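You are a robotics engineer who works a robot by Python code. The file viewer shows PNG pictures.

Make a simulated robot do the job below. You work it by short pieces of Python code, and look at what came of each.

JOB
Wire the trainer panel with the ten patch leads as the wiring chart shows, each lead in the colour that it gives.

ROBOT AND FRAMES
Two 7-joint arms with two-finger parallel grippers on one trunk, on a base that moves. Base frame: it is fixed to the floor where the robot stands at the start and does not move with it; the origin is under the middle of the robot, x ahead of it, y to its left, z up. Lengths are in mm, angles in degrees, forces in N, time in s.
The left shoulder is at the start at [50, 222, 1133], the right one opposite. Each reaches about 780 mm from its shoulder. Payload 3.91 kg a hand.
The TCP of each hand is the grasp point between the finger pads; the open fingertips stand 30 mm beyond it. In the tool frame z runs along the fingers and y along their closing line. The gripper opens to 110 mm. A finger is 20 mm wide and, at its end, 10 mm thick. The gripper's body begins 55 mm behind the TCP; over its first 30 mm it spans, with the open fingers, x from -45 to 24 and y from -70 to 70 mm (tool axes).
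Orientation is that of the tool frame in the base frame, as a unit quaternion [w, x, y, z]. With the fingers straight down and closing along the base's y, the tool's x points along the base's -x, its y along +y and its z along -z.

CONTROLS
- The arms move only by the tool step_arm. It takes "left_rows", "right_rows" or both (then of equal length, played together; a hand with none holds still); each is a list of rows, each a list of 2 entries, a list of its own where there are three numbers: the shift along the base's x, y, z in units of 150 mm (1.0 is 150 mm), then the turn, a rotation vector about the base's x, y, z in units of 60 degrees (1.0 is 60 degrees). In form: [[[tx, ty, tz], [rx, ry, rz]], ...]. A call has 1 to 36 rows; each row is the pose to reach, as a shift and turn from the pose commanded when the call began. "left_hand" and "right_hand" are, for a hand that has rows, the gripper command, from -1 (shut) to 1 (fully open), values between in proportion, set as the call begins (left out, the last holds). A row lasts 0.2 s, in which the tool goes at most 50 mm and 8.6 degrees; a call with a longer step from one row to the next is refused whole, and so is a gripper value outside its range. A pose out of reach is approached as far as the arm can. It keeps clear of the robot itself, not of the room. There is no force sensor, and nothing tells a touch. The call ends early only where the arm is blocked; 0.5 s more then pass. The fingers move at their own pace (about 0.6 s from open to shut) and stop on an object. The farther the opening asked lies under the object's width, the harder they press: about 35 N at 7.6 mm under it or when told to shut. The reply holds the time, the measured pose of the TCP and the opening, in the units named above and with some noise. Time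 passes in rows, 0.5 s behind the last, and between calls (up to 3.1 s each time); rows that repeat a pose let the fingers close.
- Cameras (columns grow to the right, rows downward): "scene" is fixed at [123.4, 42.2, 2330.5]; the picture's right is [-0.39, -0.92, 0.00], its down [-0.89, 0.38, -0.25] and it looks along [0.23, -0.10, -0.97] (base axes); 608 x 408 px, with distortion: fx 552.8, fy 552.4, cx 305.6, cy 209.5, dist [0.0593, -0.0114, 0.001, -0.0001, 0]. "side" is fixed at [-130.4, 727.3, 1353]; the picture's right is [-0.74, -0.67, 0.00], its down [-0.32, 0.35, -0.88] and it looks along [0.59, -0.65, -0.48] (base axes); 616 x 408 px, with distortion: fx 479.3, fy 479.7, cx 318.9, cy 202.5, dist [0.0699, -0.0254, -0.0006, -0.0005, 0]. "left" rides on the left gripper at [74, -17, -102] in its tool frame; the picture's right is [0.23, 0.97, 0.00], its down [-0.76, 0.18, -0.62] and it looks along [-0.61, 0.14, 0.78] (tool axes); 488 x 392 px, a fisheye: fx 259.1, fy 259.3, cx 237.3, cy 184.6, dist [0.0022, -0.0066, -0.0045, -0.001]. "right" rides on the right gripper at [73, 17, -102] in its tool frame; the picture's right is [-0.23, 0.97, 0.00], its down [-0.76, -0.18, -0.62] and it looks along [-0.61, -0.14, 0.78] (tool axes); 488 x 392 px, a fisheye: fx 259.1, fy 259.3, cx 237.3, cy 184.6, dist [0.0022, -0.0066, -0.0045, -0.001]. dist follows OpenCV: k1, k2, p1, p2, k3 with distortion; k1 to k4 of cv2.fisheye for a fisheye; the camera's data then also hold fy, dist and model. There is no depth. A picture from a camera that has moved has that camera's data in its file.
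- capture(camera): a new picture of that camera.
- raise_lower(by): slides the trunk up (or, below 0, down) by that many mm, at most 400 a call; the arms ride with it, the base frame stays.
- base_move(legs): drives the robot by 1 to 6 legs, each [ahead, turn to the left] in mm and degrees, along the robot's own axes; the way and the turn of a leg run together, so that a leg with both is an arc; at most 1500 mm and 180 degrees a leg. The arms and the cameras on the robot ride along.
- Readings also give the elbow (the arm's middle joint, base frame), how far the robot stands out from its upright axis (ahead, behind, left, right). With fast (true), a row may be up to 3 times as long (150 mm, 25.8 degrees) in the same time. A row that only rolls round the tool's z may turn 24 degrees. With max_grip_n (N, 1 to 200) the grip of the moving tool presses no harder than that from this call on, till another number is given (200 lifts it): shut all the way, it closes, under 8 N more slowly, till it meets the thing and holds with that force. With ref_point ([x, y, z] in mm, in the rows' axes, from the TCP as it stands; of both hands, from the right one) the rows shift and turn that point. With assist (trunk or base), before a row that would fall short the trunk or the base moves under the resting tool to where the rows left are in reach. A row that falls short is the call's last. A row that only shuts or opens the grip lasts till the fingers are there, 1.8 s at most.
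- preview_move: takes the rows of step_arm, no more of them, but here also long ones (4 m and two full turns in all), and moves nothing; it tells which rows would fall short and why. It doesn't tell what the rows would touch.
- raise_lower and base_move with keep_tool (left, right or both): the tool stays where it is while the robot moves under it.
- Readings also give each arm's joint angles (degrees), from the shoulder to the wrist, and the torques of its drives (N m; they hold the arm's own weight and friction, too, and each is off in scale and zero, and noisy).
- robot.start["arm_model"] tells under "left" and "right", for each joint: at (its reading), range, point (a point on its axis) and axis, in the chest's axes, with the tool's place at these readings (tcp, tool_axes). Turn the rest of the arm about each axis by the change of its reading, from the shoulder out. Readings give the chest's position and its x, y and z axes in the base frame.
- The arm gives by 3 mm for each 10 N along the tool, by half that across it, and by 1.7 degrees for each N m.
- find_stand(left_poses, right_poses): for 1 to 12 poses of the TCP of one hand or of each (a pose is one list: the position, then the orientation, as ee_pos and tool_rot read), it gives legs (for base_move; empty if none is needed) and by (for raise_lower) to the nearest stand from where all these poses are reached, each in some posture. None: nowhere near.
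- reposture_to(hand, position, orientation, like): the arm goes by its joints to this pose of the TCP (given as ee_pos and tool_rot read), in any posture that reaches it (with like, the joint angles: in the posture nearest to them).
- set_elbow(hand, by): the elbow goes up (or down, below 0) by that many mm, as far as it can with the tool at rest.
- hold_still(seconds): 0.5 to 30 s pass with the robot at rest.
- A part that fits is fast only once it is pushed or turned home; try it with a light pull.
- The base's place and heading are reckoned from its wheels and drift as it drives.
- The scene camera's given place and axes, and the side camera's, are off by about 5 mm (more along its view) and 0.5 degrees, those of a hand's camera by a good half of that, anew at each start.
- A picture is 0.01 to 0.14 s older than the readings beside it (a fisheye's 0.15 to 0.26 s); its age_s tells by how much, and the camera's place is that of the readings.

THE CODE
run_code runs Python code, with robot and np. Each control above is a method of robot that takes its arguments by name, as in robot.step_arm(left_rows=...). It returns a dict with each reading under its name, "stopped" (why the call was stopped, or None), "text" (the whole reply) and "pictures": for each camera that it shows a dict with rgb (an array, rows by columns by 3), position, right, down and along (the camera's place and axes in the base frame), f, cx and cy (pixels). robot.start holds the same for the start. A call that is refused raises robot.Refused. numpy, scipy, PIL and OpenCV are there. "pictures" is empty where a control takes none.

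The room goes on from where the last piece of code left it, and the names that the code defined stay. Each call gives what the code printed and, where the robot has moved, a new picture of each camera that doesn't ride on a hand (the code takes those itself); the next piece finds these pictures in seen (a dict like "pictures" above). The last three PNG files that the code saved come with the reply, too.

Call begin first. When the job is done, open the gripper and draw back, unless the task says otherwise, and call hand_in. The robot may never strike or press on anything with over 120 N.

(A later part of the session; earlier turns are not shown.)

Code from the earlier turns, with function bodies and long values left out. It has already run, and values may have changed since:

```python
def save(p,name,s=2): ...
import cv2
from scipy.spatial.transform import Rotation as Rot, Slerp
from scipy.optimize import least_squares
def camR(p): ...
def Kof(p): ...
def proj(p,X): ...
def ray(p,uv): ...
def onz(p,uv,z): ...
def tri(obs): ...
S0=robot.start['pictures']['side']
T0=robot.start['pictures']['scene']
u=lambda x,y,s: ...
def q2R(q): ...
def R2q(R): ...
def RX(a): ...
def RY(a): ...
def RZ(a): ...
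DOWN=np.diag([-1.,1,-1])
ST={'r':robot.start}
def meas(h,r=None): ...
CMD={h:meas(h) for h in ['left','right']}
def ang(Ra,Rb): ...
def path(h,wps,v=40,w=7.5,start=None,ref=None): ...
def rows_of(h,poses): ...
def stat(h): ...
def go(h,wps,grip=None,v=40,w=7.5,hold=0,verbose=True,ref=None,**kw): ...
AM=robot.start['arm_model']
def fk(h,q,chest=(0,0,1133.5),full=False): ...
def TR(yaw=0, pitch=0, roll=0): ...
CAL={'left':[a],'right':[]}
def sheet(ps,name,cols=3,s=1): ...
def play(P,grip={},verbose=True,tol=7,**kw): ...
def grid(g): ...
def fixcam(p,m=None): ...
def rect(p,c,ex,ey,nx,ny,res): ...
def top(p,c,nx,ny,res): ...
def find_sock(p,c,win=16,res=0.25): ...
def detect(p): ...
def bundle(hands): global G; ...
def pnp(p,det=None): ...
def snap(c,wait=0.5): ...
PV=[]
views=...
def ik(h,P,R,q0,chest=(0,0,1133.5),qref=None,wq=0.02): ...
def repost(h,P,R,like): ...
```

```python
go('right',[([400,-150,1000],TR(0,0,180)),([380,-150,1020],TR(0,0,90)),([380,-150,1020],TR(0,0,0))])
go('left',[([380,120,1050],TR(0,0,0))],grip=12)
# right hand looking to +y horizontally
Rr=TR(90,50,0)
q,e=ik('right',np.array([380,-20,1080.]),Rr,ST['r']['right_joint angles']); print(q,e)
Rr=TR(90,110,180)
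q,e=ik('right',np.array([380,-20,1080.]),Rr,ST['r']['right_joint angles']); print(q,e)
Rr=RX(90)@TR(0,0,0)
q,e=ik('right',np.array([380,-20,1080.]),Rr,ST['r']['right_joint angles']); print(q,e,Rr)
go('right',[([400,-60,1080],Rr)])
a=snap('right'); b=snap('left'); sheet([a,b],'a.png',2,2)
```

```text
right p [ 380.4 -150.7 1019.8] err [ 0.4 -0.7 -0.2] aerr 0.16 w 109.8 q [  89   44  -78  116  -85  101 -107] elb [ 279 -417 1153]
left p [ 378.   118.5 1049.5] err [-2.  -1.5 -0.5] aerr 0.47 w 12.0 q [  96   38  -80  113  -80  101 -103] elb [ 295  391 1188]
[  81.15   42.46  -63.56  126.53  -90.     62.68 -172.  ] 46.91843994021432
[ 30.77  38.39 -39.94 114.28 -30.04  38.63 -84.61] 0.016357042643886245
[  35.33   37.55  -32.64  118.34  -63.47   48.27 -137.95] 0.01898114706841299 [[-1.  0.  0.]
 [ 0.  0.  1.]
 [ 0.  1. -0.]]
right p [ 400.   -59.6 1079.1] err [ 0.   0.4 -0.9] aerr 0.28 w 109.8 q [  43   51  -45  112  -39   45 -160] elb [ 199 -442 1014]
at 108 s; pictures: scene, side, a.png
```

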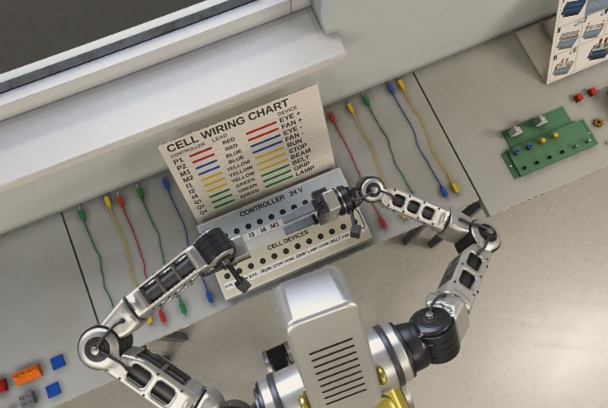

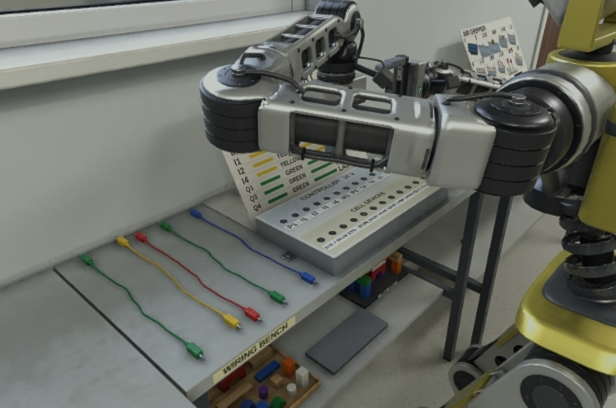

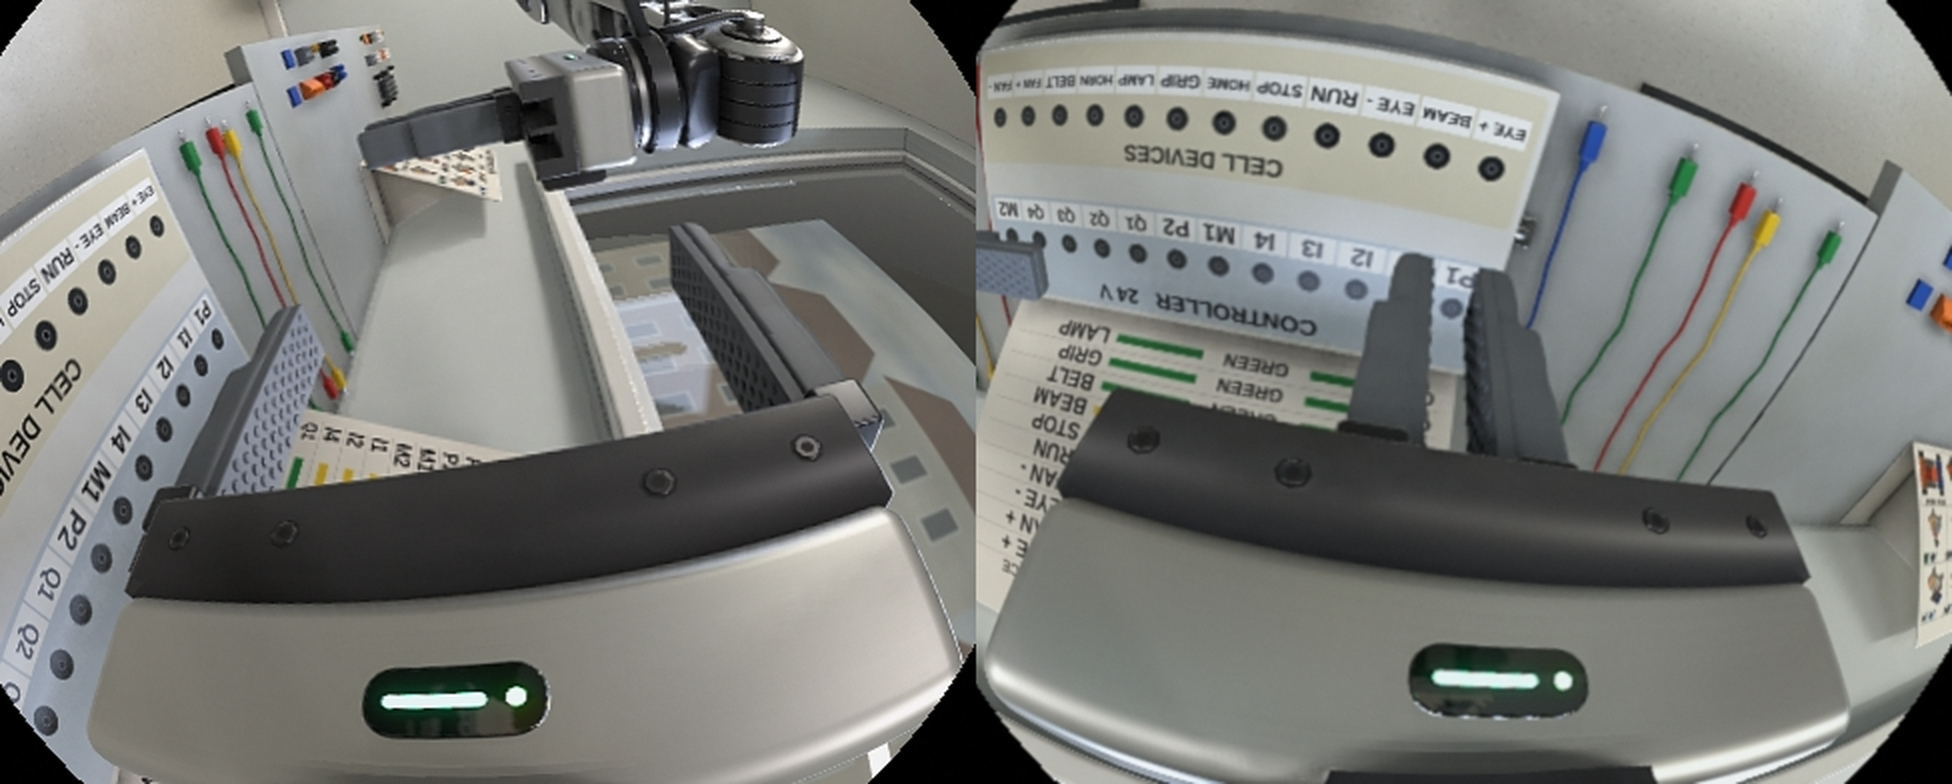

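```python
def gridlines(im,res,step=10):
    im=im.copy(); H,W=im.shape[:2]
    for k in range(-40,41):
        x=int(round((W-1)/2+k*step/res)); y=int(round((H-1)/2+k*step/res)); col=(255,0,0) if k==0 else (255,255,0)
        if 0<=x<W: im[::4,x]=col
        if 0<=y<H: im[y,::4]=col
    return im
go('left',[([365,60,1040],TR(0,0,0))])
a=snap('right'); P,R=meas('left')
i1=gridlines(rect(fixcam(a),P+R@[0,-12,-50],R[:,0],R[:,2],700,800,0.25),0.25)
go('left',[([365,90,1040],TR(90,0,0))])
b=snap('right'); P,R=meas('left')
i2=gridlines(rect(fixcam(b),P+R@[10,0,-50],R[:,1],R[:,2],700,800,0.25),0.25)
sheet([i1,i2],'a.png',2); sheet([a,b],'b.png',2,2)
```

```text
left p [ 366.8   60.5 1039.2] err [ 1.8  0.5 -0.8] aerr 0.54 w 12.0 q [ 96  27 -82 111 -81  98 -95] elb [ 323  343 1185]
left p [ 366.2   88.  1038.3] err [ 1.2 -2.  -1.7] aerr 0.41 w 12.0 q [100  34 -86 114 -78  95  -8] elb [ 305  371 1201]
at 112 s; pictures: scene, side, a.png, b.png
```

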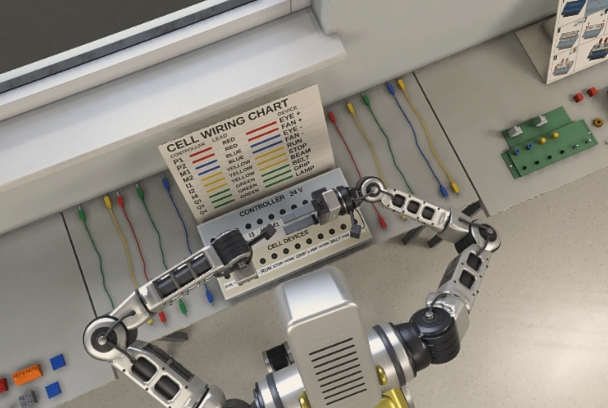

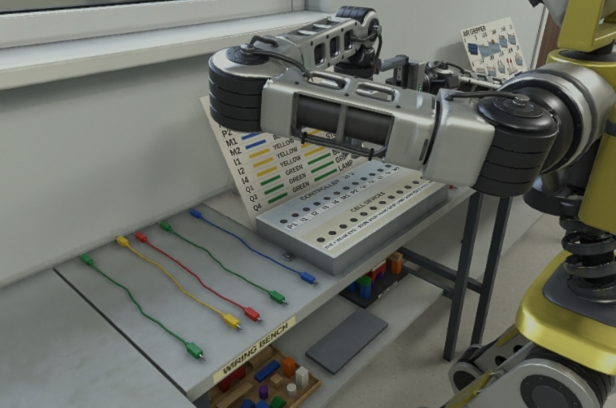

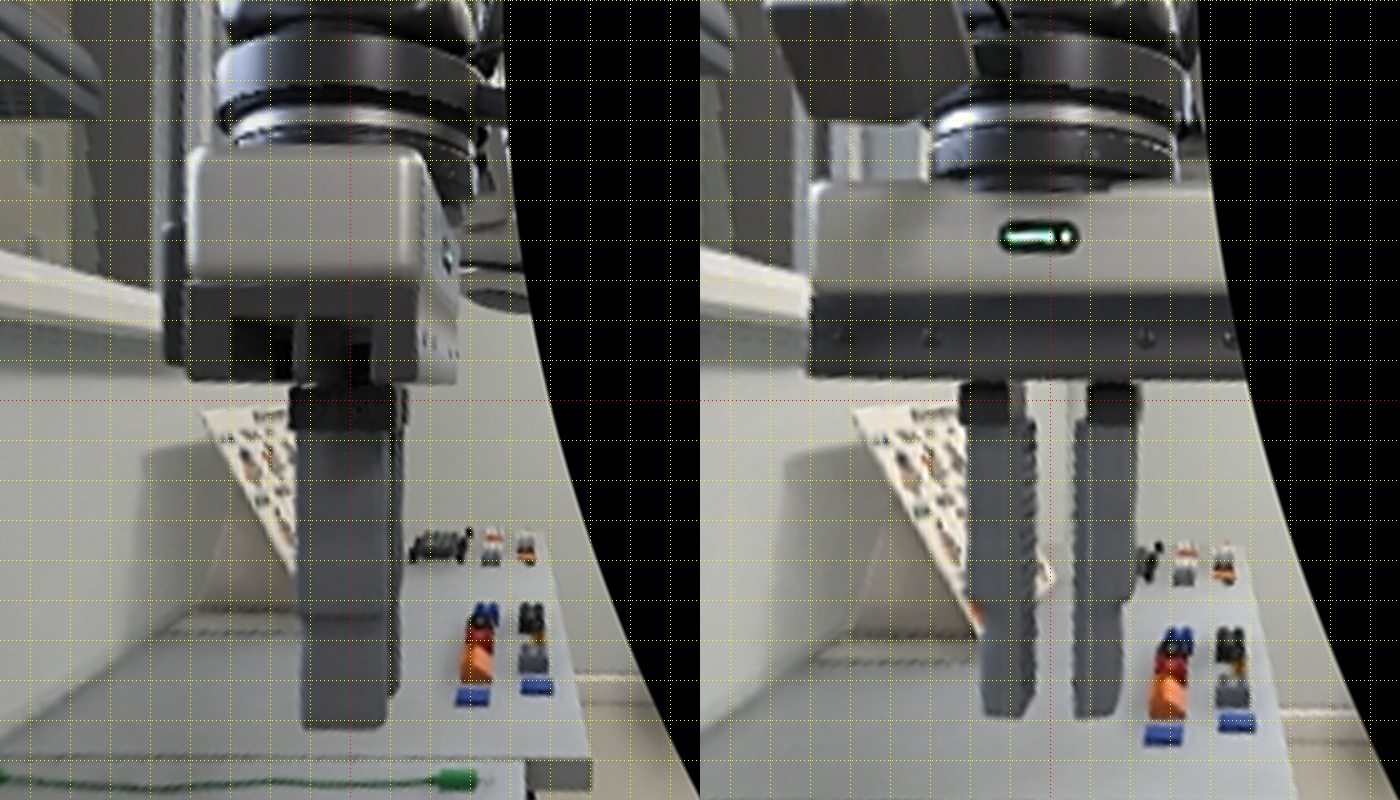

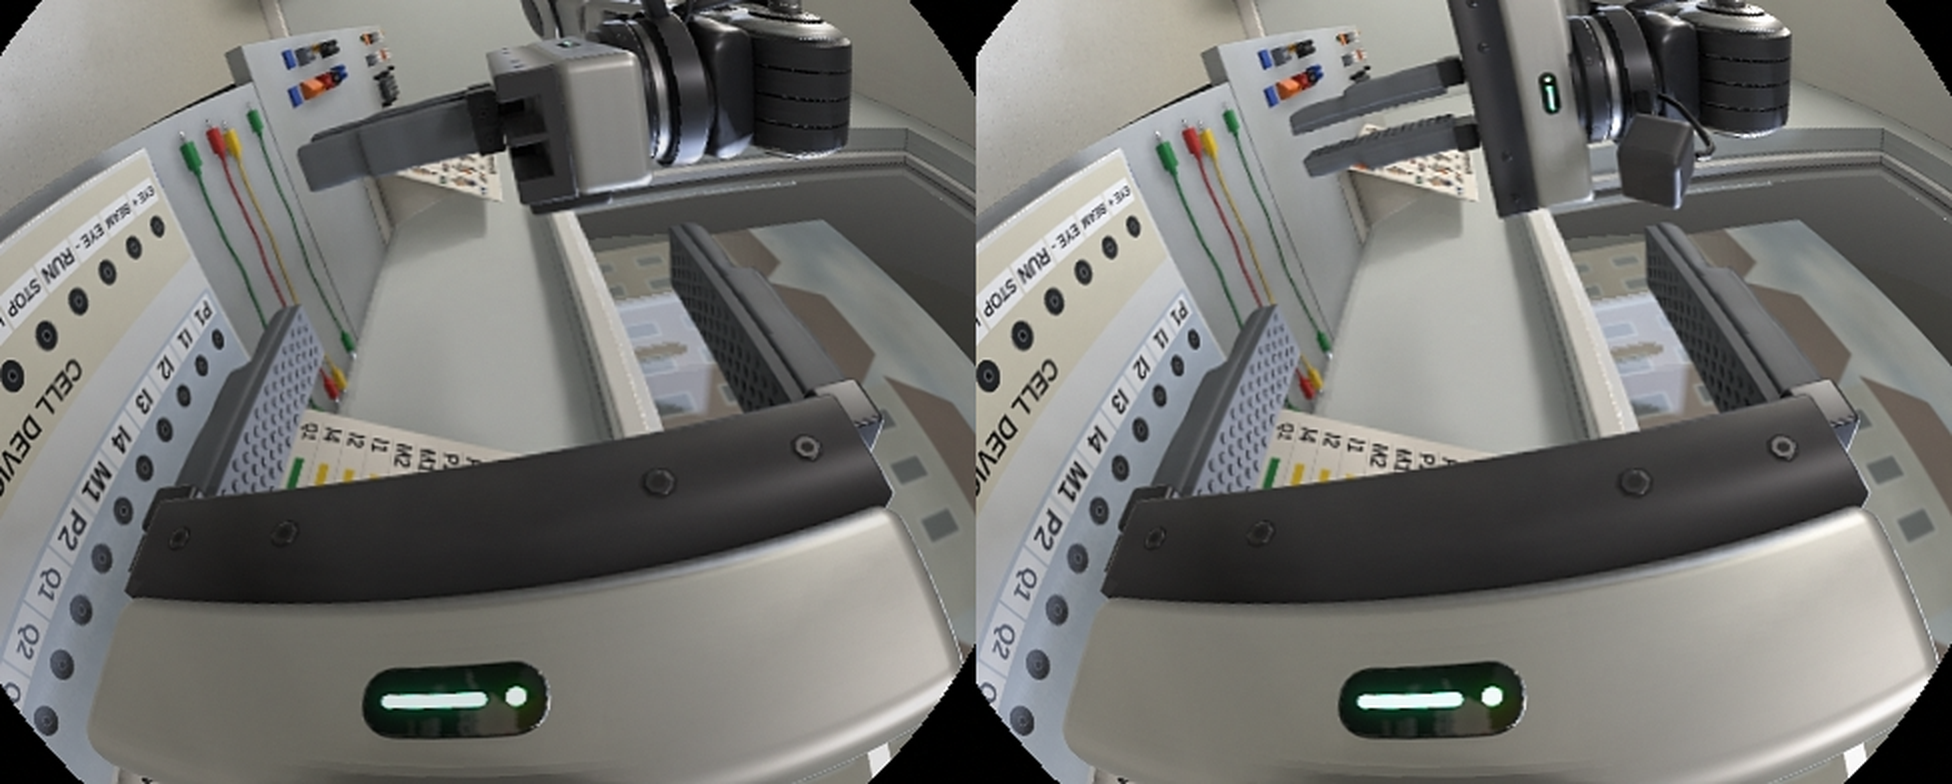

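```python
T1=seen['scene']
pts={'Lg2':((246,645),(366,997)),'Ly':((322,603),(417,880)),'Lr':((361,600),None),'Lg1':((420,575),None),'Lb':((497,552),(628,888)),'Rr':((996,352),(1147,667)),'Ry1':((1051,326),(1206,640)),'Rg':((1098,298),(1254,612)),'Rb':((1172,266),(1332,572)),'Ry2':((1204,254),(1362,555))}
for k,(f,n) in pts.items(): print(k,onz(T0,u(*f,3),806)[0],None if n is None else onz(T0,u(*n,3),806)[0])
def best(h,P,R,cz=1133.5,n=6):
    out=[]
    for q0 in ([80,30,-80,100,-95,90,-100],[80,30,-80,100,-95,90,70],[60,40,-60,60,-90,30,0],[60,40,-60,60,-90,-30,0],[60,40,-60,100,-140,60,-60]):
        q,e=ik(h,np.array(P,float),R,q0,(0,0,cz))
        out.append((round(e,1),np.round(q).astype(int).tolist(),np.round(fk(h,q,(0,0,cz),True)[2][3]).astype(int).tolist()))
    return sorted(out)[:2]
for cz in (1133,1030):
  print('cz',cz)
  print('far R',best('right',[690,-545,820],TR(0,48,180),cz))
  print('far R2',best('right',[690,-305,820],TR(0,48,180),cz))
  print('near R',best('right',[375,-545,820],TR(0,-48,0),cz))
  print('near R2',best('right',[375,-305,820],TR(0,-48,0),cz))
  print('C11',best('left',[489,-215,880],TR(-90,42,0),cz))
  print('C0',best('left',[489,160,880],TR(-90,42,0),cz))
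  print('D11',best('right',[372,-226,880],TR(0,42,0),cz))
  print('D5',best('right',[372,-20,880],TR(0,42,0),cz))
  print('D0',best('right',[372,148,880],TR(0,42,0),cz))
  print('D0 yaw',best('right',[372,148,880],TR(30,42,0),cz))
```

```text
Lg2 [716.54 475.16 806.  ] [364.91 473.16 806.  ]
Ly [728.16 397.9  806.  ] [445.41 399.33 806.  ]
Lr [716.75 363.44 806.  ] None
Lg1 [718.62 304.57 806.  ] None
Lb [711.92 229.96 806.  ] [363.4  226.66 806.  ]
Rr [ 715.23 -293.01  806.  ] [ 366.07 -295.44  806.  ]
Ry1 [ 719.33 -354.44  806.  ] [ 368.16 -357.8   806.  ]
Rg [ 728.52 -409.85  806.  ] [ 375.23 -411.42  806.  ]
Rb [ 731.1  -492.28  806.  ] [ 381.96 -496.86  806.  ]
Ry2 [ 730.38 -527.25  806.  ] [ 386.02 -530.65  806.  ]
cz 1133
far R [(np.float64(30.3), [65, 32, -32, 8, -99, 31, -51], [290, -372, 1039]), (np.float64(30.3), [65, 33, -44, 8, -88, 31, -51], [290, -372, 1039])]
far R2 [(np.float64(0.0), [46, 24, -30, 55, -152, 44, 11], [262, -333, 954]), (np.float64(0.0), [48, 26, -37, 55, -148, 43, 16], [263, -344, 964])]
near R [(np.float64(6.8), [64, 33, 0, 8, -13, -114, -37], [284, -383, 1041]), (np.float64(58.6), [76, 58, -103, 55, -90, 105, -172], [218, -464, 1086])]
near R2 [(np.float64(0.0), [66, 43, -87, 68, -80, 115, -152], [264, -409, 1041]), (np.float64(0.0), [66, 43, -87, 68, -80, 115, -152], [264, -409, 1041])]
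C11 [(np.float64(0.0), [52, -22, -35, 49, 47, -74, -49], [273, 98, 978]), (np.float64(0.0), [67, -12, -72, 49, -96, 57, 139], [317, 144, 1026])]
C0 [(np.float64(0.0), [63, 49, -71, 85, -70, 65, 115], [241, 433, 1043]), (np.float64(0.0), [67, 49, -78, 85, -66, 62, 113], [244, 436, 1057])]
D11 [(np.float64(0.0), [21, 64, -48, 143, 18, -79, 69], [115, -483, 1004]), (np.float64(0.0), [33, 67, -60, 143, 18, -77, 74], [129, -490, 1028])]
D5 [(np.float64(0.0), [3, -7, -45, 126, -31, -98, 30], [81, -174, 840]), (np.float64(0.0), [32, 14, -67, 126, -4, -109, 66], [214, -275, 889])]
D0 [(np.float64(0.0), [20, -23, -62, 93, -30, -101, 54], [152, -90, 886]), (np.float64(0.0), [20, -23, -62, 93, -30, -101, 54], [152, -90, 886])]
D0 yaw [(np.float64(0.0), [15, -16, -55, 105, -15, -89, 23], [135, -122, 865]), (np.float64(0.0), [73, -2, -99, 105, -150, 80, -97], [333, -194, 1044])]
cz 1030
far R [(np.float64(10.3), [76, 34, -25, 8, -116, 44, -45], [298, -381, 987]), (np.float64(10.3), [77, 35, -49, 8, -94, 42, -44], [298, -382, 987])]
far R2 [(np.float64(0.0), [53, 29, -31, 66, -148, 59, 15], [272, -355, 882]), (np.float64(0.0), [57, 33, -42, 66, -143, 56, 20], [272, -374, 901])]
near R [(np.float64(0.1), [77, 18, 82, 33, -113, -115, -59], [320, -334, 972]), (np.float64(53.5), [96, 62, -115, 61, -83, 115, -172], [207, -476, 1037])]
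near R2 [(np.float64(0.0), [91, 47, -108, 78, -61, 115, -148], [267, -427, 1028]), (np.float64(0.0), [91, 47, -108, 78, -61, 115, -148], [267, -427, 1028])]
C11 [(np.float64(0.0), [78, -10, -69, 55, -92, 64, 148], [334, 151, 974]), (np.float64(0.0), [82, -9, -78, 55, -82, 59, 148], [339, 157, 995])]
C0 [(np.float64(0.0), [74, 51, -69, 90, -66, 74, 124], [248, 440, 982]), (np.float64(0.0), [79, 52, -75, 90, -63, 71, 122], [247, 443, 996])]
D11 [(np.float64(18.5), [71, 70, -70, 144, -128, 85, -107], [167, -495, 997]), (np.float64(18.5), [84, 71, -84, 144, -127, 81, -105], [167, -496, 1020])]
D5 [(np.float64(0.0), [12, -23, -41, 131, -40, -114, 13], [122, -94, 771]), (np.float64(0.0), [83, 17, -87, 131, -135, 109, -76], [338, -292, 997])]
D0 [(np.float64(0.0), [84, -15, -88, 97, -136, 107, -76], [331, -127, 1003]), (np.float64(0.0), [92, -15, -93, 97, -128, 101, -71], [332, -126, 1040])]
D0 yaw [(np.float64(0.0), [29, -23, -53, 109, -9, -107, 24], [192, -91, 803]), (np.float64(0.0), [85, -2, -88, 109, -135, 86, -99], [346, -191, 1007])]
at 112 s; pictures: none, as the robot has not moved
```

```python
print('sill corner',tri([(T0,u(1040,158,3)),(S0,(352,14))]))
print('wall/table',onz(T0,u(186,637,3),800),onz(T0,u(1241,216,3),800),'front',onz(T0,u(335,1072,3),800))
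TH=32
def track(h,poses,q0=None,cz=None):
    q=np.array(ST['r'][h+'_joint angles'] if q0 is None else q0,float); ch=np.array(ST['r']['chest position'],float)
    if cz: ch[2]=cz
    out=[]
    for P,R in poses:
        q,e=ik(h,P,R,q,ch); out.append((e,q.copy()))
    return out
def prev(h,wps):
    P=path(h,wps,v=120,w=20); r=robot.preview_move(**{h+'_rows':rows_of(h,P)}); print(r['text'])
go('right',[([400,-250,1080],TR(90,60,0)),([420,-250,1050],TR(90,32,0))],grip=40)
go('left',[([450,330,1000],TR(90,0,0))],grip=24)
wps=[([480,350,980],TR(0,20,180)),([640,352,880],TR(0,58,180)),([696,352,822],TR(0,58,180))]
for e,q in track('left',path('left',wps,80,15)): print(round(e,1),q.round())
prev('left',wps)
```

```text
sill corner (array([ 702.2 , -307.27, 1179.83]), [0.9, 0.8])
wall/table [[748.05 525.59 800.  ]] [[ 756.04 -581.68  800.  ]] front [[315.15 519.34 800.  ]]
NOTE ['right hand out of reach, approached as far as the arm can: row 7 (row 7: joint 6, 7 at its end (1 is at the shoulder); short by 11.0 mm and 6.0 degrees)']
STOPPED None ['right']
right p [ 400.2 -151.5 1081.5] err [-19.8  98.5  31.5] aerr 61.68 w 39.9 q [  34   10   13  105  -81  115 -172] elb [ 227 -284  919]
Traceback (most recent call last):
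  File "code17", line 14, in <module>
    go('right',[([400,-250,1080],TR(90,60,0)),([420,-250,1050],TR(90,32,0))],grip=40)
    ~~^^^^^^^^^^^^^^^^^^^^^^^^^^^^^^^^^^^^^^^^^^^^^^^^^^^^^^^^^^^^^^^^^^^^^^^^^^^^^^^
  File "code3", line 54, in go
    return play({h:P},{} if grip is None else {h:grip},verbose,**kw)
  File "code5", line 22, in play
    raise RuntimeError('stopped')
RuntimeError: stopped
at 114 s; pictures: scene, side
```

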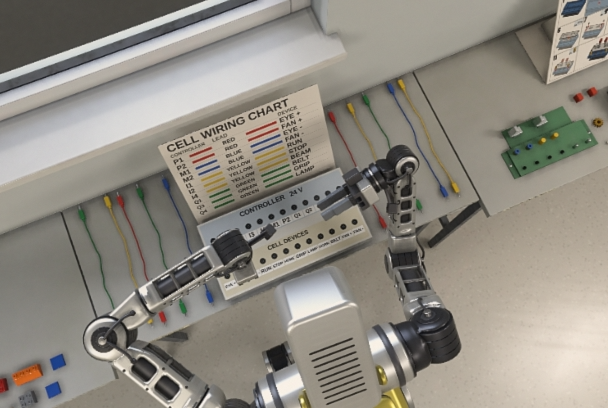

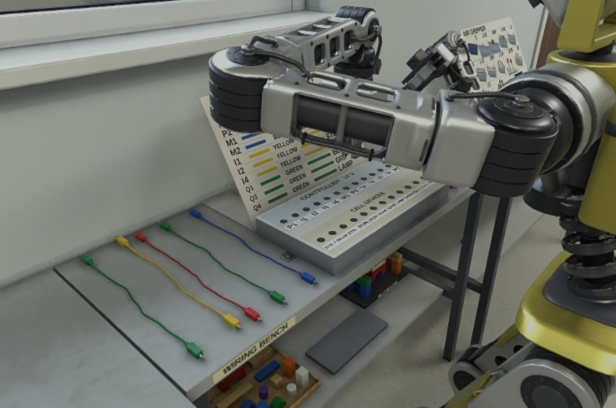

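```python
go('left',[([420,330,1020],TR(90,0,0))],grip=24)
q,e=ik('right',np.array([420,-250,1050.]),TR(90,32,0),[75,45,-75,95,-70,70,120]); print(q,e)
repost('right',[420,-250,1050],TR(90,32,0),q)
wps=[([480,350,980],TR(0,20,180)),([640,352,880],TR(0,58,180)),([696,352,822],TR(0,58,180))]
for e,q in track('left',path('left',wps,80,15)): print(round(e,1),q.round())
prev('left',wps)
```

```text
left p [ 419.2  328.6 1019.7] err [-0.8 -1.4 -0.3] aerr 0.44 w 23.6 q [ 96  67 -87 105 -85  98 -52] elb [ 184  491 1165]
[ 84.88  67.56 -68.86 102.09 -62.49  87.3  127.61] 0.0029792702152470246
right p [ 420.  -249.9 1049.3] err [ 0.   0.1 -0.7] aerr 0.11 w 39.9 q [ 80  68 -67 103 -65  86 127] elb [ 178 -492 1138]
None
0.0 [ 96.  68. -87. 104. -86.  94. -41.]
0.0 [ 95.  69. -87. 104. -87.  90. -30.]
0.0 [ 94.  70. -88. 104. -89.  86. -18.]
0.0 [ 93.  71. -88. 104. -91.  82.  -5.]
0.0 [ 92.  71. -88. 105. -94.  79.   8.]
0.0 [ 91.  71. -88. 105. -98.  76.  22.]
0.0 [  89.   71.  -89.  105. -102.   75.   36.]
0.0 [  83.   68.  -90.  101. -114.   57.   40.]
0.0 [  75.   62.  -90.   92. -131.   41.   49.]
0.0 [  62.   53.  -81.   78. -155.   27.   62.]
0.0 [  62.   46.  -83.   65. -154.   21.   60.]
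0.0 [  64.   37.  -88.   47. -147.   13.   57.]
every row is in reach
at 122 s; pictures: scene, side
```

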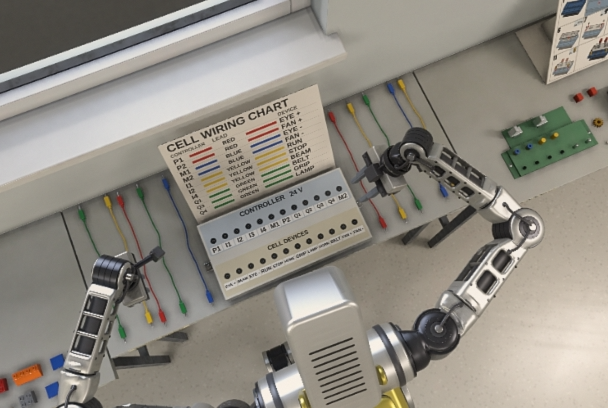

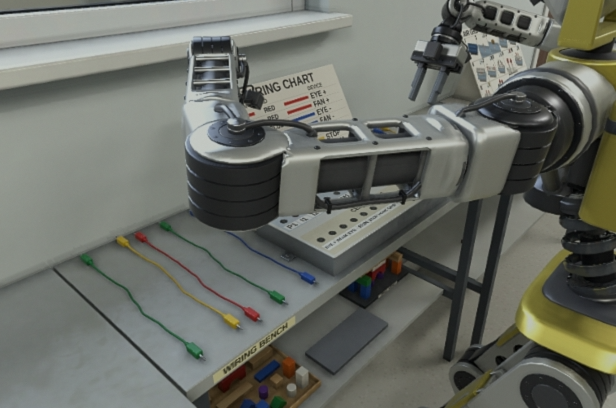

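```python
def trunk(z,keep='both'):
    by=z-ST['r']['chest position'][2]
    if abs(by)<5: return
    r=robot.raise_lower(by=float(by),keep_tool=keep) if keep else robot.raise_lower(by=float(by)); ST['r']=r
    print('trunk',r['chest position'],r['stopped'])
    for h in CMD: stat(h); CMD[h]=meas(h)
trunk(1060)
go('left',[([480,350,980],TR(0,20,180)),([660,352,865],TR(0,58,180))],grip=24)
a=snap('left'); save(a,'a.png',3)
```

```text
trunk [-0.9, -0.4, 1060.7] None
left p [ 419.5  327.8 1020.6] err [-0.5 -2.2  0.6] aerr 0.36 w 23.6 q [107  63 -84  98 -78 110 -52] elb [ 195  480 1108]
right p [ 419.2 -249.5 1050.9] err [-0.8  0.5  0.9] aerr 0.15 w 39.9 q [ 92  63 -63  96 -59  98 133] elb [ 200 -478 1075]
left p [662.5 349.6 864. ] err [ 2.5 -2.4 -1. ] aerr 0.36 w 23.6 q [  76   54  -88   78 -138   32   52] elb [ 240  449 1017]
at 129 s; pictures: scene, side, a.png
```

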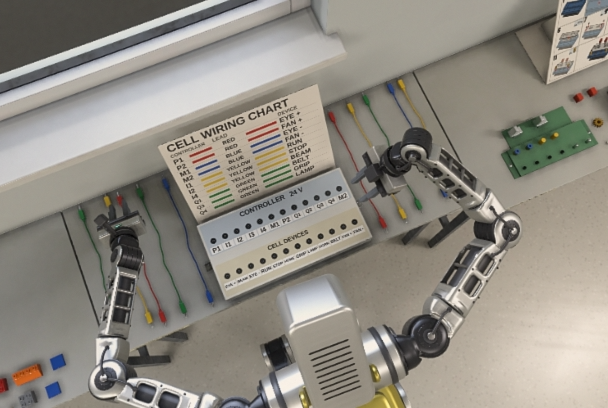

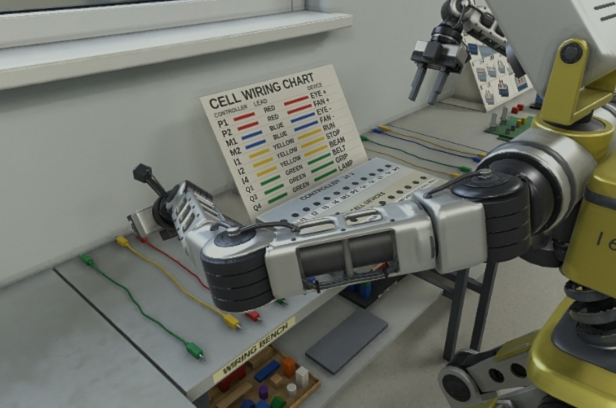

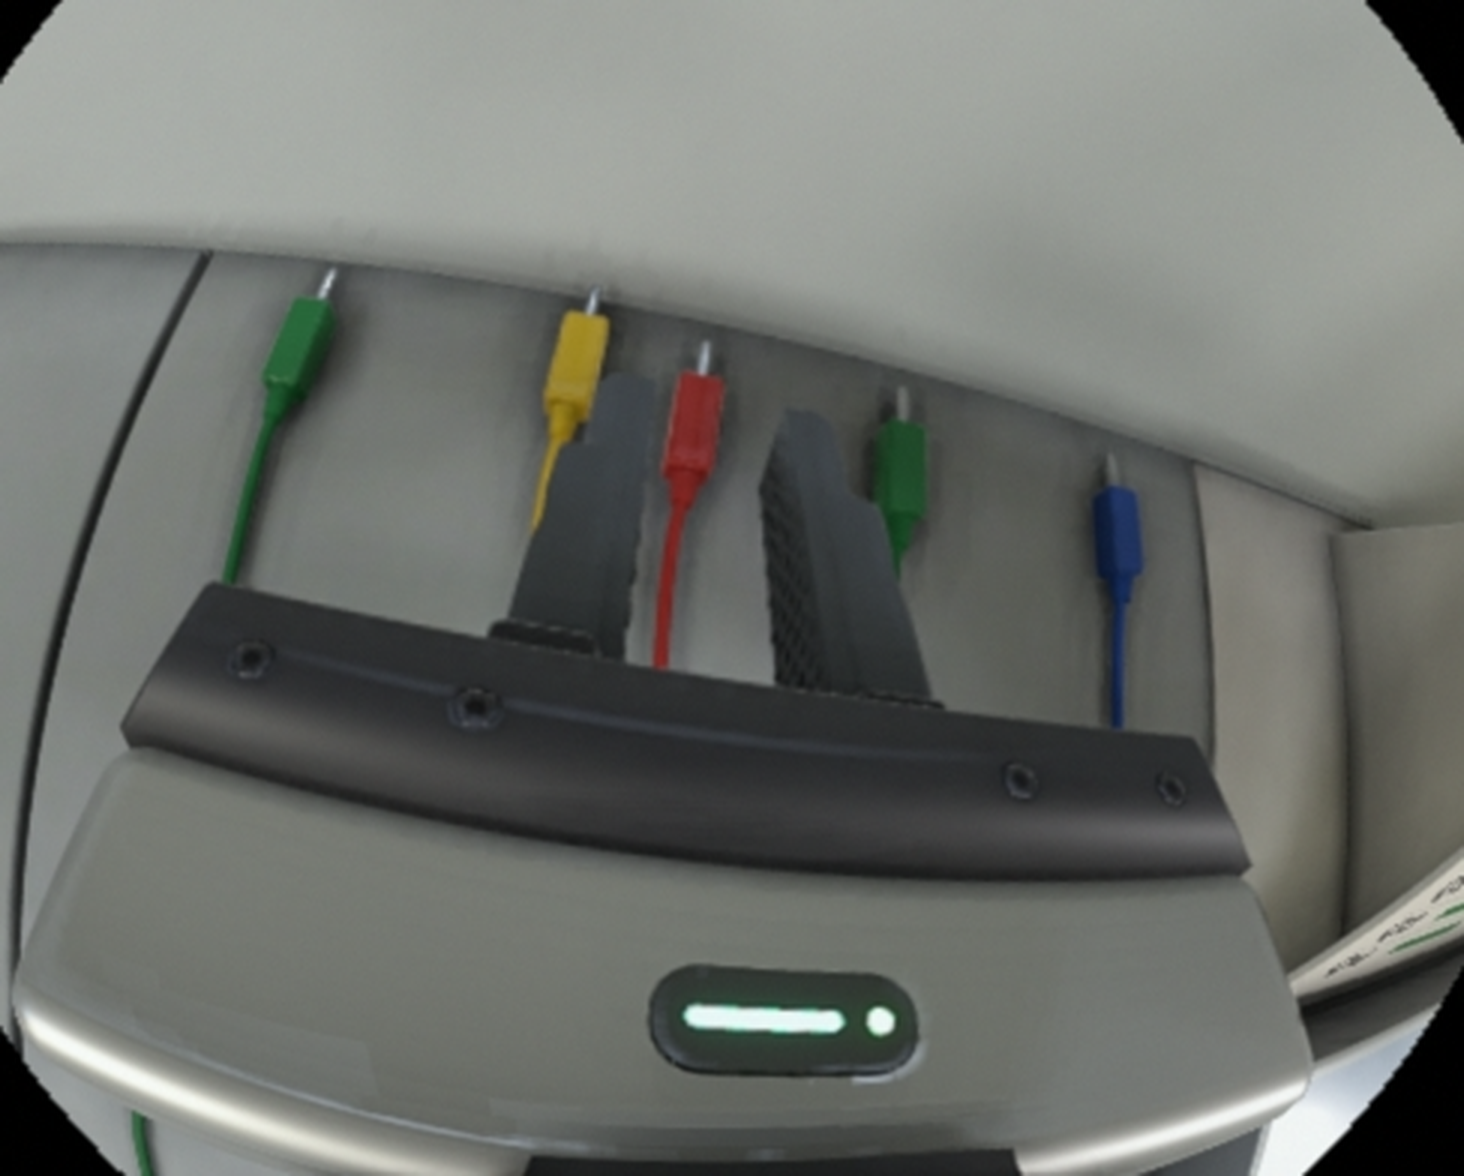

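```python
from scipy.ndimage import map_coordinates as mc
NOM={}
for h in CAL:
    ps=[];Rs=[]
    for p in CAL[h]:
        P,R=p['tcp']; q=fixcam(p); ps.append(R.T@(q['position']-P)); Rs.append(camR(q)@R)
    NOM[h]=(np.mean(ps,0),Rot.from_matrix(np.array(Rs)).mean().as_matrix()); print(h,NOM[h],np.std(ps,0))
def cam_at(p,P,R):
    q=dict(p); c,C=NOM[p['hand']]; q['position']=P+R@c; q['right'],q['down'],q['along']=C@R.T; return q
def tool_of(q):
    c,C=NOM[q['hand']]; R=camR(q).T@C; U,_,V=np.linalg.svd(R); R=U@V; return q['position']-R@c,R
def bestcam(p):
    P1,R1=tool_of(fixcam(p)); P2,R2=p['tcp']; R=Rot.from_matrix(np.array([R1,R2])).mean().as_matrix()
    return cam_at(p,(P1+P2)/2,R)
def toolcam(p): return cam_at(p,np.zeros(3),np.eye(3))
def chroma(rgb,col):
    im=rgb.astype(float); R,Gc,B=im[...,0],im[...,1],im[...,2]
    if col=='red': v=R-np.maximum(Gc,B)
    elif col=='yellow': v=np.minimum(R,Gc*1.15)-B
    elif col=='green': v=Gc-(0.75*R+0.25*B)
    else: v=B-(0.7*R+0.3*Gc)
    return v
DIM=dict(w=6.,l=14.,pin=14.)
def plug_pts(c,A,dim=None):
    d=dim or DIM; w,l=d['w'],d['l']; b=0.6
    pts=[]
    for sx in(-1,1):
        for sy in(-1,1):
            for sz in(-1,1): pts+= [(sx*(w-b),sy*(w-b),sz*l),(sx*w,sy*(w-b),sz*(l-b)),(sx*(w-b),sy*w,sz*(l-b))]
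    t=np.radians(np.arange(0,360,30)); ring=lambda r,z:np.c_[r*np.cos(t),r*np.sin(t),np.full(len(t),z)]
    T=lambda x:np.array(x)@A.T+c
    return T(pts),T(np.r_[ring(3.9,-l),ring(2.6,-l-8)]),T(np.r_[ring(1.8,l),ring(1.8,l+d['pin']-1.5),ring(.6,l+d['pin'])])
def hull(uv):
    i=cv2.convexHull(uv.astype(np.float32),returnPoints=False)[:,0]; return uv[i]
def sdist(H,pts):
    a=H; b=np.roll(H,-1,0); e=b-a; L=np.linalg.norm(e,axis=1)+1e-9; n=np.c_[e[:,1],-e[:,0]]/L[:,None]
    if ((H.mean(0)-a)*n).sum(1).mean()>0: n=-n
    ok=L>1e-3
    return ((pts[:,None]-a[None,ok])*n[None,ok]).sum(2).max(1)
def finger_pts(w,s):
    y=w/2
    return [np.array([(x,s*yy,z) for x in(-xx,xx) for yy in (y,y+t)]) for (z,xx,t) in ()] 
def occl_mask(p,w,grow=1.0):
    # mask of own fingers and body in a hand picture
    q=toolcam(p); M=np.zeros(p['rgb'].shape[:2],np.uint8); y=w/2
    for s in(-1,1):
        for (z0,x0,t0,z1,x1,t1) in ((30,10,10,2,11,11.5),(2,11,13,-55,12.5,17)):
            pts=[(sx*xx,s*(y+tt),z) for (z,xx,t) in ((z0,x0,t0),(z1,x1,t1)) for sx in(-1,1) for tt in (0,t)]
            cv2.fillConvexPoly(M,np.round(hull(proj(q,pts))*16).astype(np.int32),1,shift=4)
    e=proj(q,[(24,yy,-55) for yy in np.linspace(-62,62,20)]); e=e[np.argsort(e[:,0])]
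    cv2.fillPoly(M,[np.round(np.r_[e,[[e[-1,0]+60,391],[e[0,0]-60,391]]]).astype(np.int32)],1)
    if grow: M=cv2.dilate(M,np.ones((3,3),np.uint8),iterations=int(grow))
    return M
def edges(q,col,c,A,mask=None,rng=4.):
    C=chroma(q['rgb'],col); B,Bo,Pn=[hull(proj(q,x)) for x in plug_pts(c,A)]
    out=[]
    for H,other,kind in ((B,Bo,0),(Bo,B,1)):
        cen=H.mean(0)
        for a_,b_ in zip(H,np.roll(H,-1,0)):
            L=np.linalg.norm(b_-a_)
            if L<3: continue
            n=np.array([(b_-a_)[1],-(b_-a_)[0]])/L; n*=np.sign(n@(a_-cen))
            if kind==1 and L<6: continue
            for t in np.arange(1.,L-0.9,1.):
                m=a_+(b_-a_)*t/L
                if sdist(other,m[None])[0]<1.5: continue
                s=np.arange(-rng,rng+.01,.25); xy=m+s[:,None]*n
                if xy.min()<1 or xy[:,0].max()>C.shape[1]-2 or xy[:,1].max()>C.shape[0]-2: continue
                if mask is not None and mask[int(round(m[1])),int(round(m[0]))]: continue
                v=mc(C,[xy[:,1],xy[:,0]],order=1); g=-(v[4:]-v[:-4]); i=np.argmax(g)
                if g[i]<7 or i==0 or i==len(g)-1: continue
                lo=v[min(len(v)-1,i+2+8)]; hi=v[max(0,i+2-8)]
                if lo>0.5*hi+8: continue
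                j=np.arange(max(0,i-5),min(len(g),i+6)); wg=np.clip(g[j]-0.3*g[i],0,None); so=(s[j+2]*wg).sum()/wg.sum()
                out.append((*(m+so*n),kind))
    return np.array(out).reshape(-1,3)
def fitplug(views,col,f,x0,prior=None,rngs=(7,4,3,2.5),verbose=True):
    # views: list of (cam,mask); f(x)->(c,A[,dim])
    x=np.array(x0,float)
    for rng in rngs:
        c,A=f(x)[:2]; E=[edges(q,col,c,A,m,rng) for q,m in views]
        def r(x):
            o=[]; P=plug_pts(*f(x))
            for (q,m),e in zip(views,E):
                for k in (0,1):
                    ee=e[e[:,2]==k,:2]
                    if len(ee): o.append(sdist(hull(proj(q,P[k])),ee)*(1 if k==0 else .5))
            o.append((x-x0)*(1e-3 if prior is None else np.array(prior)))
            return np.concatenate(o)
        s=least_squares(r,x,loss='soft_l1',f_scale=0.4,diff_step=None,x_scale=1.0); x=s.x
    if verbose: print('fit',x,'n',[len(e) for e in E],'rms %.2f'%np.sqrt(np.mean(s.fun**2)))
    return x,min(len(e) for e in E),float(np.sqrt(np.mean(s.fun**2)))
def overlay(q,c,A,half=45,s=6,extra=[],cen=None):
    m=proj(q,c if cen is None else cen)[0]; x0,y0=int(m[0]-half),int(m[1]-half)
    M=np.array([[s,0,(-x0+.5)*s-.5],[0,s,(-y0+.5)*s-.5]],float)
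    im=cv2.warpAffine(q['rgb'],M,(2*half*s,2*half*s),flags=cv2.INTER_CUBIC)
    tf=lambda uv:np.round((uv*s+M[:,2])*16).astype(np.int32)
    if A is not None:
        for x in plug_pts(c,A): cv2.polylines(im,[tf(hull(proj(q,x)))],True,(255,0,255),1,cv2.LINE_AA,shift=4)
    for e in extra: cv2.polylines(im,[tf(proj(q,e))],False,(0,255,255),1,cv2.LINE_AA,shift=4)
    return im
def flatA(yaw): return RZ(yaw)@RY(90)   # pin (z) toward azimuth yaw
ims=[]
for col,x0 in (('green',[358,290,806,180]),('red',[358,349,806,180]),('yellow',[370,381,806,180])):
    V=[(bestcam(p),None) for p in PV]
    x,_,_=fitplug(V,col,lambda x:(x[:3],flatA(x[3])),x0)
    ims+=[overlay(q,x[:3],flatA(x[3]),40,5) for q,_ in V]
    for q,_ in V[2:]:
        fitplug([(q,None)],col,lambda y:(np.r_[y[:2],x[2]],flatA(y[2]),dict(w=y[3],l=y[4],pin=14)),[x[0],x[1],x[3],6,14])
sheet(ims,'a.png',4)
```

```text
left (array([  73.95,  -16.83, -104.86]), array([[ 0.23,  0.97, -0.  ],
       [-0.76,  0.18, -0.62],
       [-0.6 ,  0.15,  0.79]])) [0.79 0.64 1.  ]
right (array([  75.59,   14.48, -102.32]), array([[-0.23,  0.97, -0.  ],
       [-0.76, -0.18, -0.63],
       [-0.61, -0.14,  0.78]])) [1.07 1.18 0.94]
fit [359.14 290.45 805.1  182.11] n [77, 72, 99, 71] rms 0.71
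fit [358.16 291.02 180.49   5.44  13.44] n [117] rms 0.13
fit [360.35 291.18 180.5    5.47  13.39] n [109] rms 0.21
fit [358.98 348.53 805.68 179.79] n [95, 85, 104, 58] rms 0.67
fit [358.04 348.67 180.82   5.59  13.53] n [107] rms 0.14
fit [359.64 349.8  180.18   5.53  13.51] n [107] rms 0.18
fit [370.26 382.09 805.54 179.32] n [97, 101, 98, 82] rms 0.74
fit [369.78 381.9  180.62   5.6   13.57] n [98] rms 0.14
fit [371.24 382.98 180.2    5.63  13.5 ] n [98] rms 0.15
at 129 s; pictures: a.png
```

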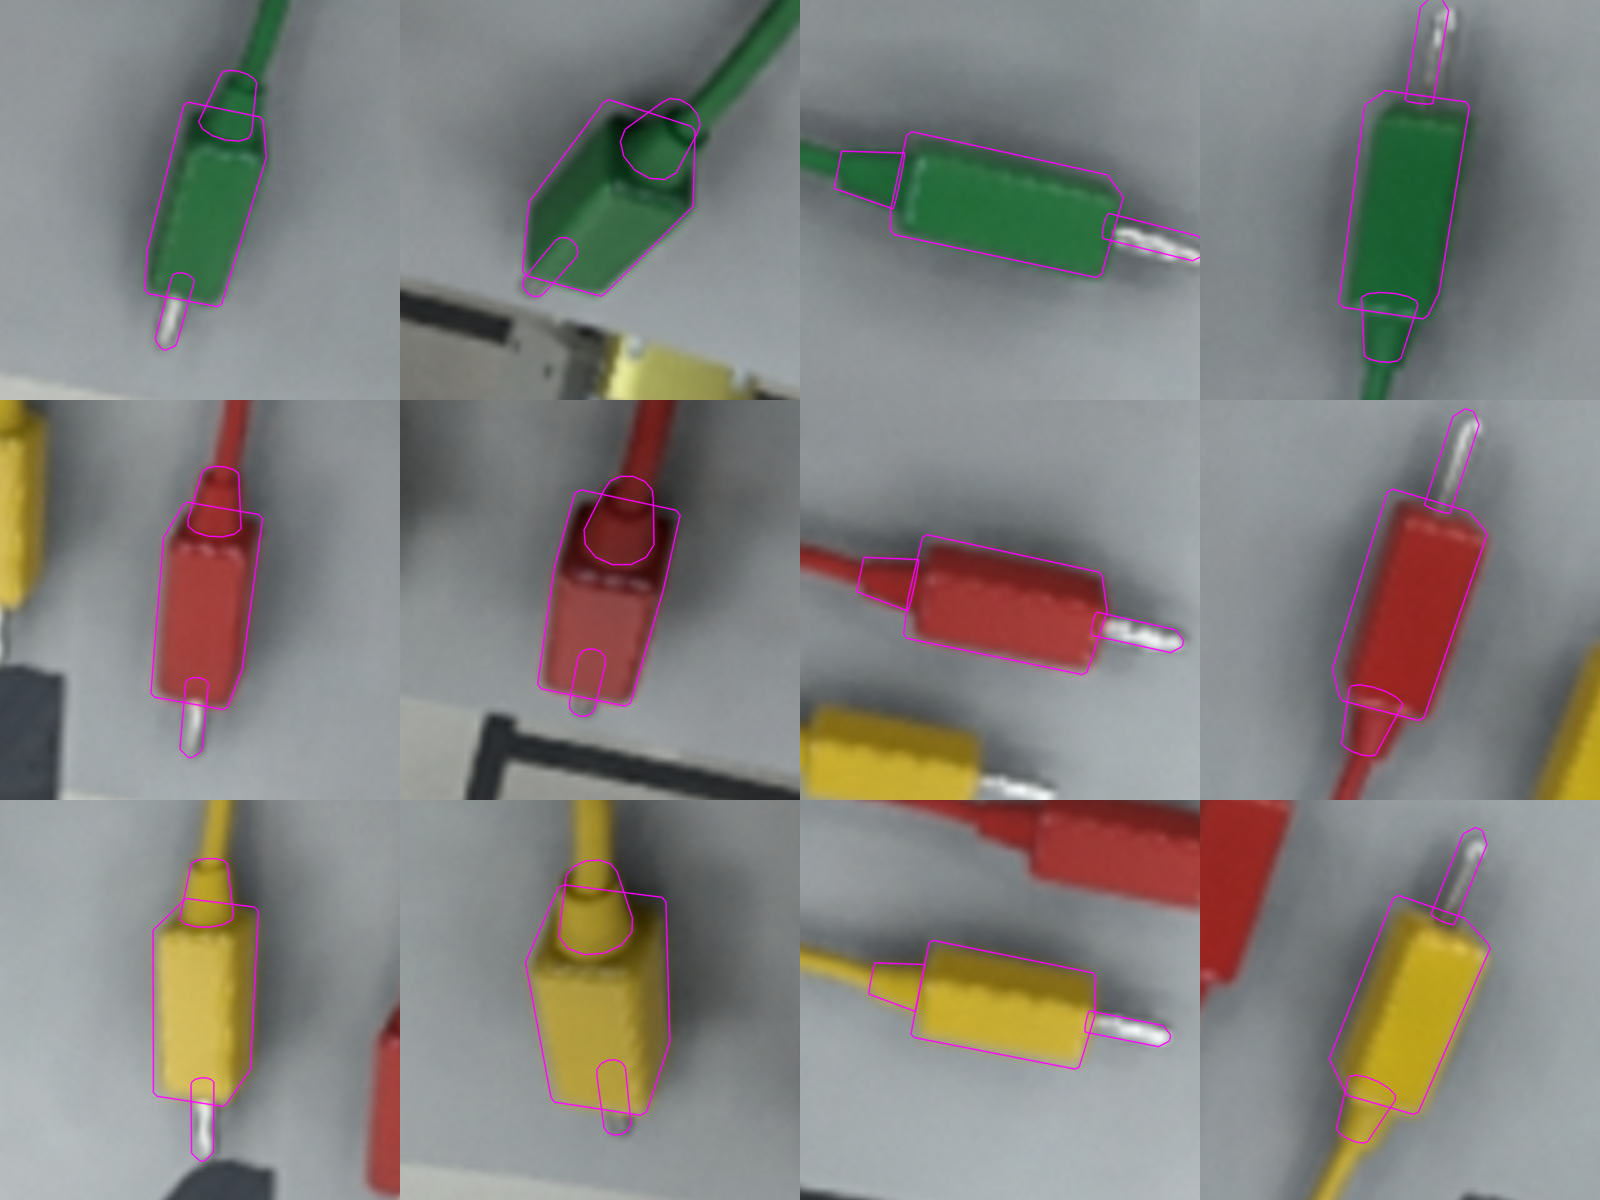

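```python
DIM.update(w=5.5,l=13.5); ZT=800.
def table_plug(h,col,guess,yaw=0,show='a.png',p=None):
    p=p or snap(h); q=bestcam(p); m=occl_mask(p,ST['r'][h+'_gripper_width'])
    x,n,rms=fitplug([(q,m)],col,lambda x:(np.r_[x[:2],ZT+5.5],flatA(x[2])),[guess[0],guess[1],yaw],rngs=(10,7,4,3,2.5))
    c=np.r_[x[:2],ZT+5.5]
    im=overlay(q,c,flatA(x[2]),60,5)
    return c,x[2],im,q,n,rms
def grasp_pose(c,yaw,th=TH,ahead=1.0,clear=0.3):
    R=TR(yaw,90-th,180); d=np.array([np.cos(np.radians(yaw)),np.sin(np.radians(yaw)),0])
    corner=np.r_[c[:2],ZT+clear]-ahead*d
    return corner-R@[-10,0,30],R
g=onz(bestcam(a),u(695,425,3),808)[0]
c,yw,im1,q,n,rms=table_plug('left','red',g,p=a)
P,R=grasp_pose(c,yw); print(P)
off=tool_of(q)[0]-CMD['left'][0]; print('off',off)
go('left',[(P-off+[0,0,25],R),(P-off+[0,0,8],R,10)],grip=22)
c2,yw2,im2,q,n,rms=table_plug('left','red',c,yw)
print(tool_of(q)[0]-P)
mm=occl_mask(q,22,0); im3=q['rgb'].copy(); im3[cv2.morphologyEx(mm,cv2.MORPH_GRADIENT,np.ones((2,2),np.uint8))>0]=255
sheet([im1,im2],'a.png',2); save({'rgb':im3},'b.png',3)
```

```text
fit [712.02 348.63   0.58] n [84] rms 0.36
[690.88 348.42 824.68]
off [ 2.63 -2.28 -1.76]
left p [689.9 350.5 832.3] err [ 1.65 -0.19 -2.13] aerr 0.22 w 21.9 q [  73   47  -87   67 -138   27   50] elb [ 259  426 1000]
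fit [711.33 348.05   0.77] n [111] rms 0.52
[-1.94  0.93  7.81]
at 130 s; pictures: scene, side, a.png, b.png
```

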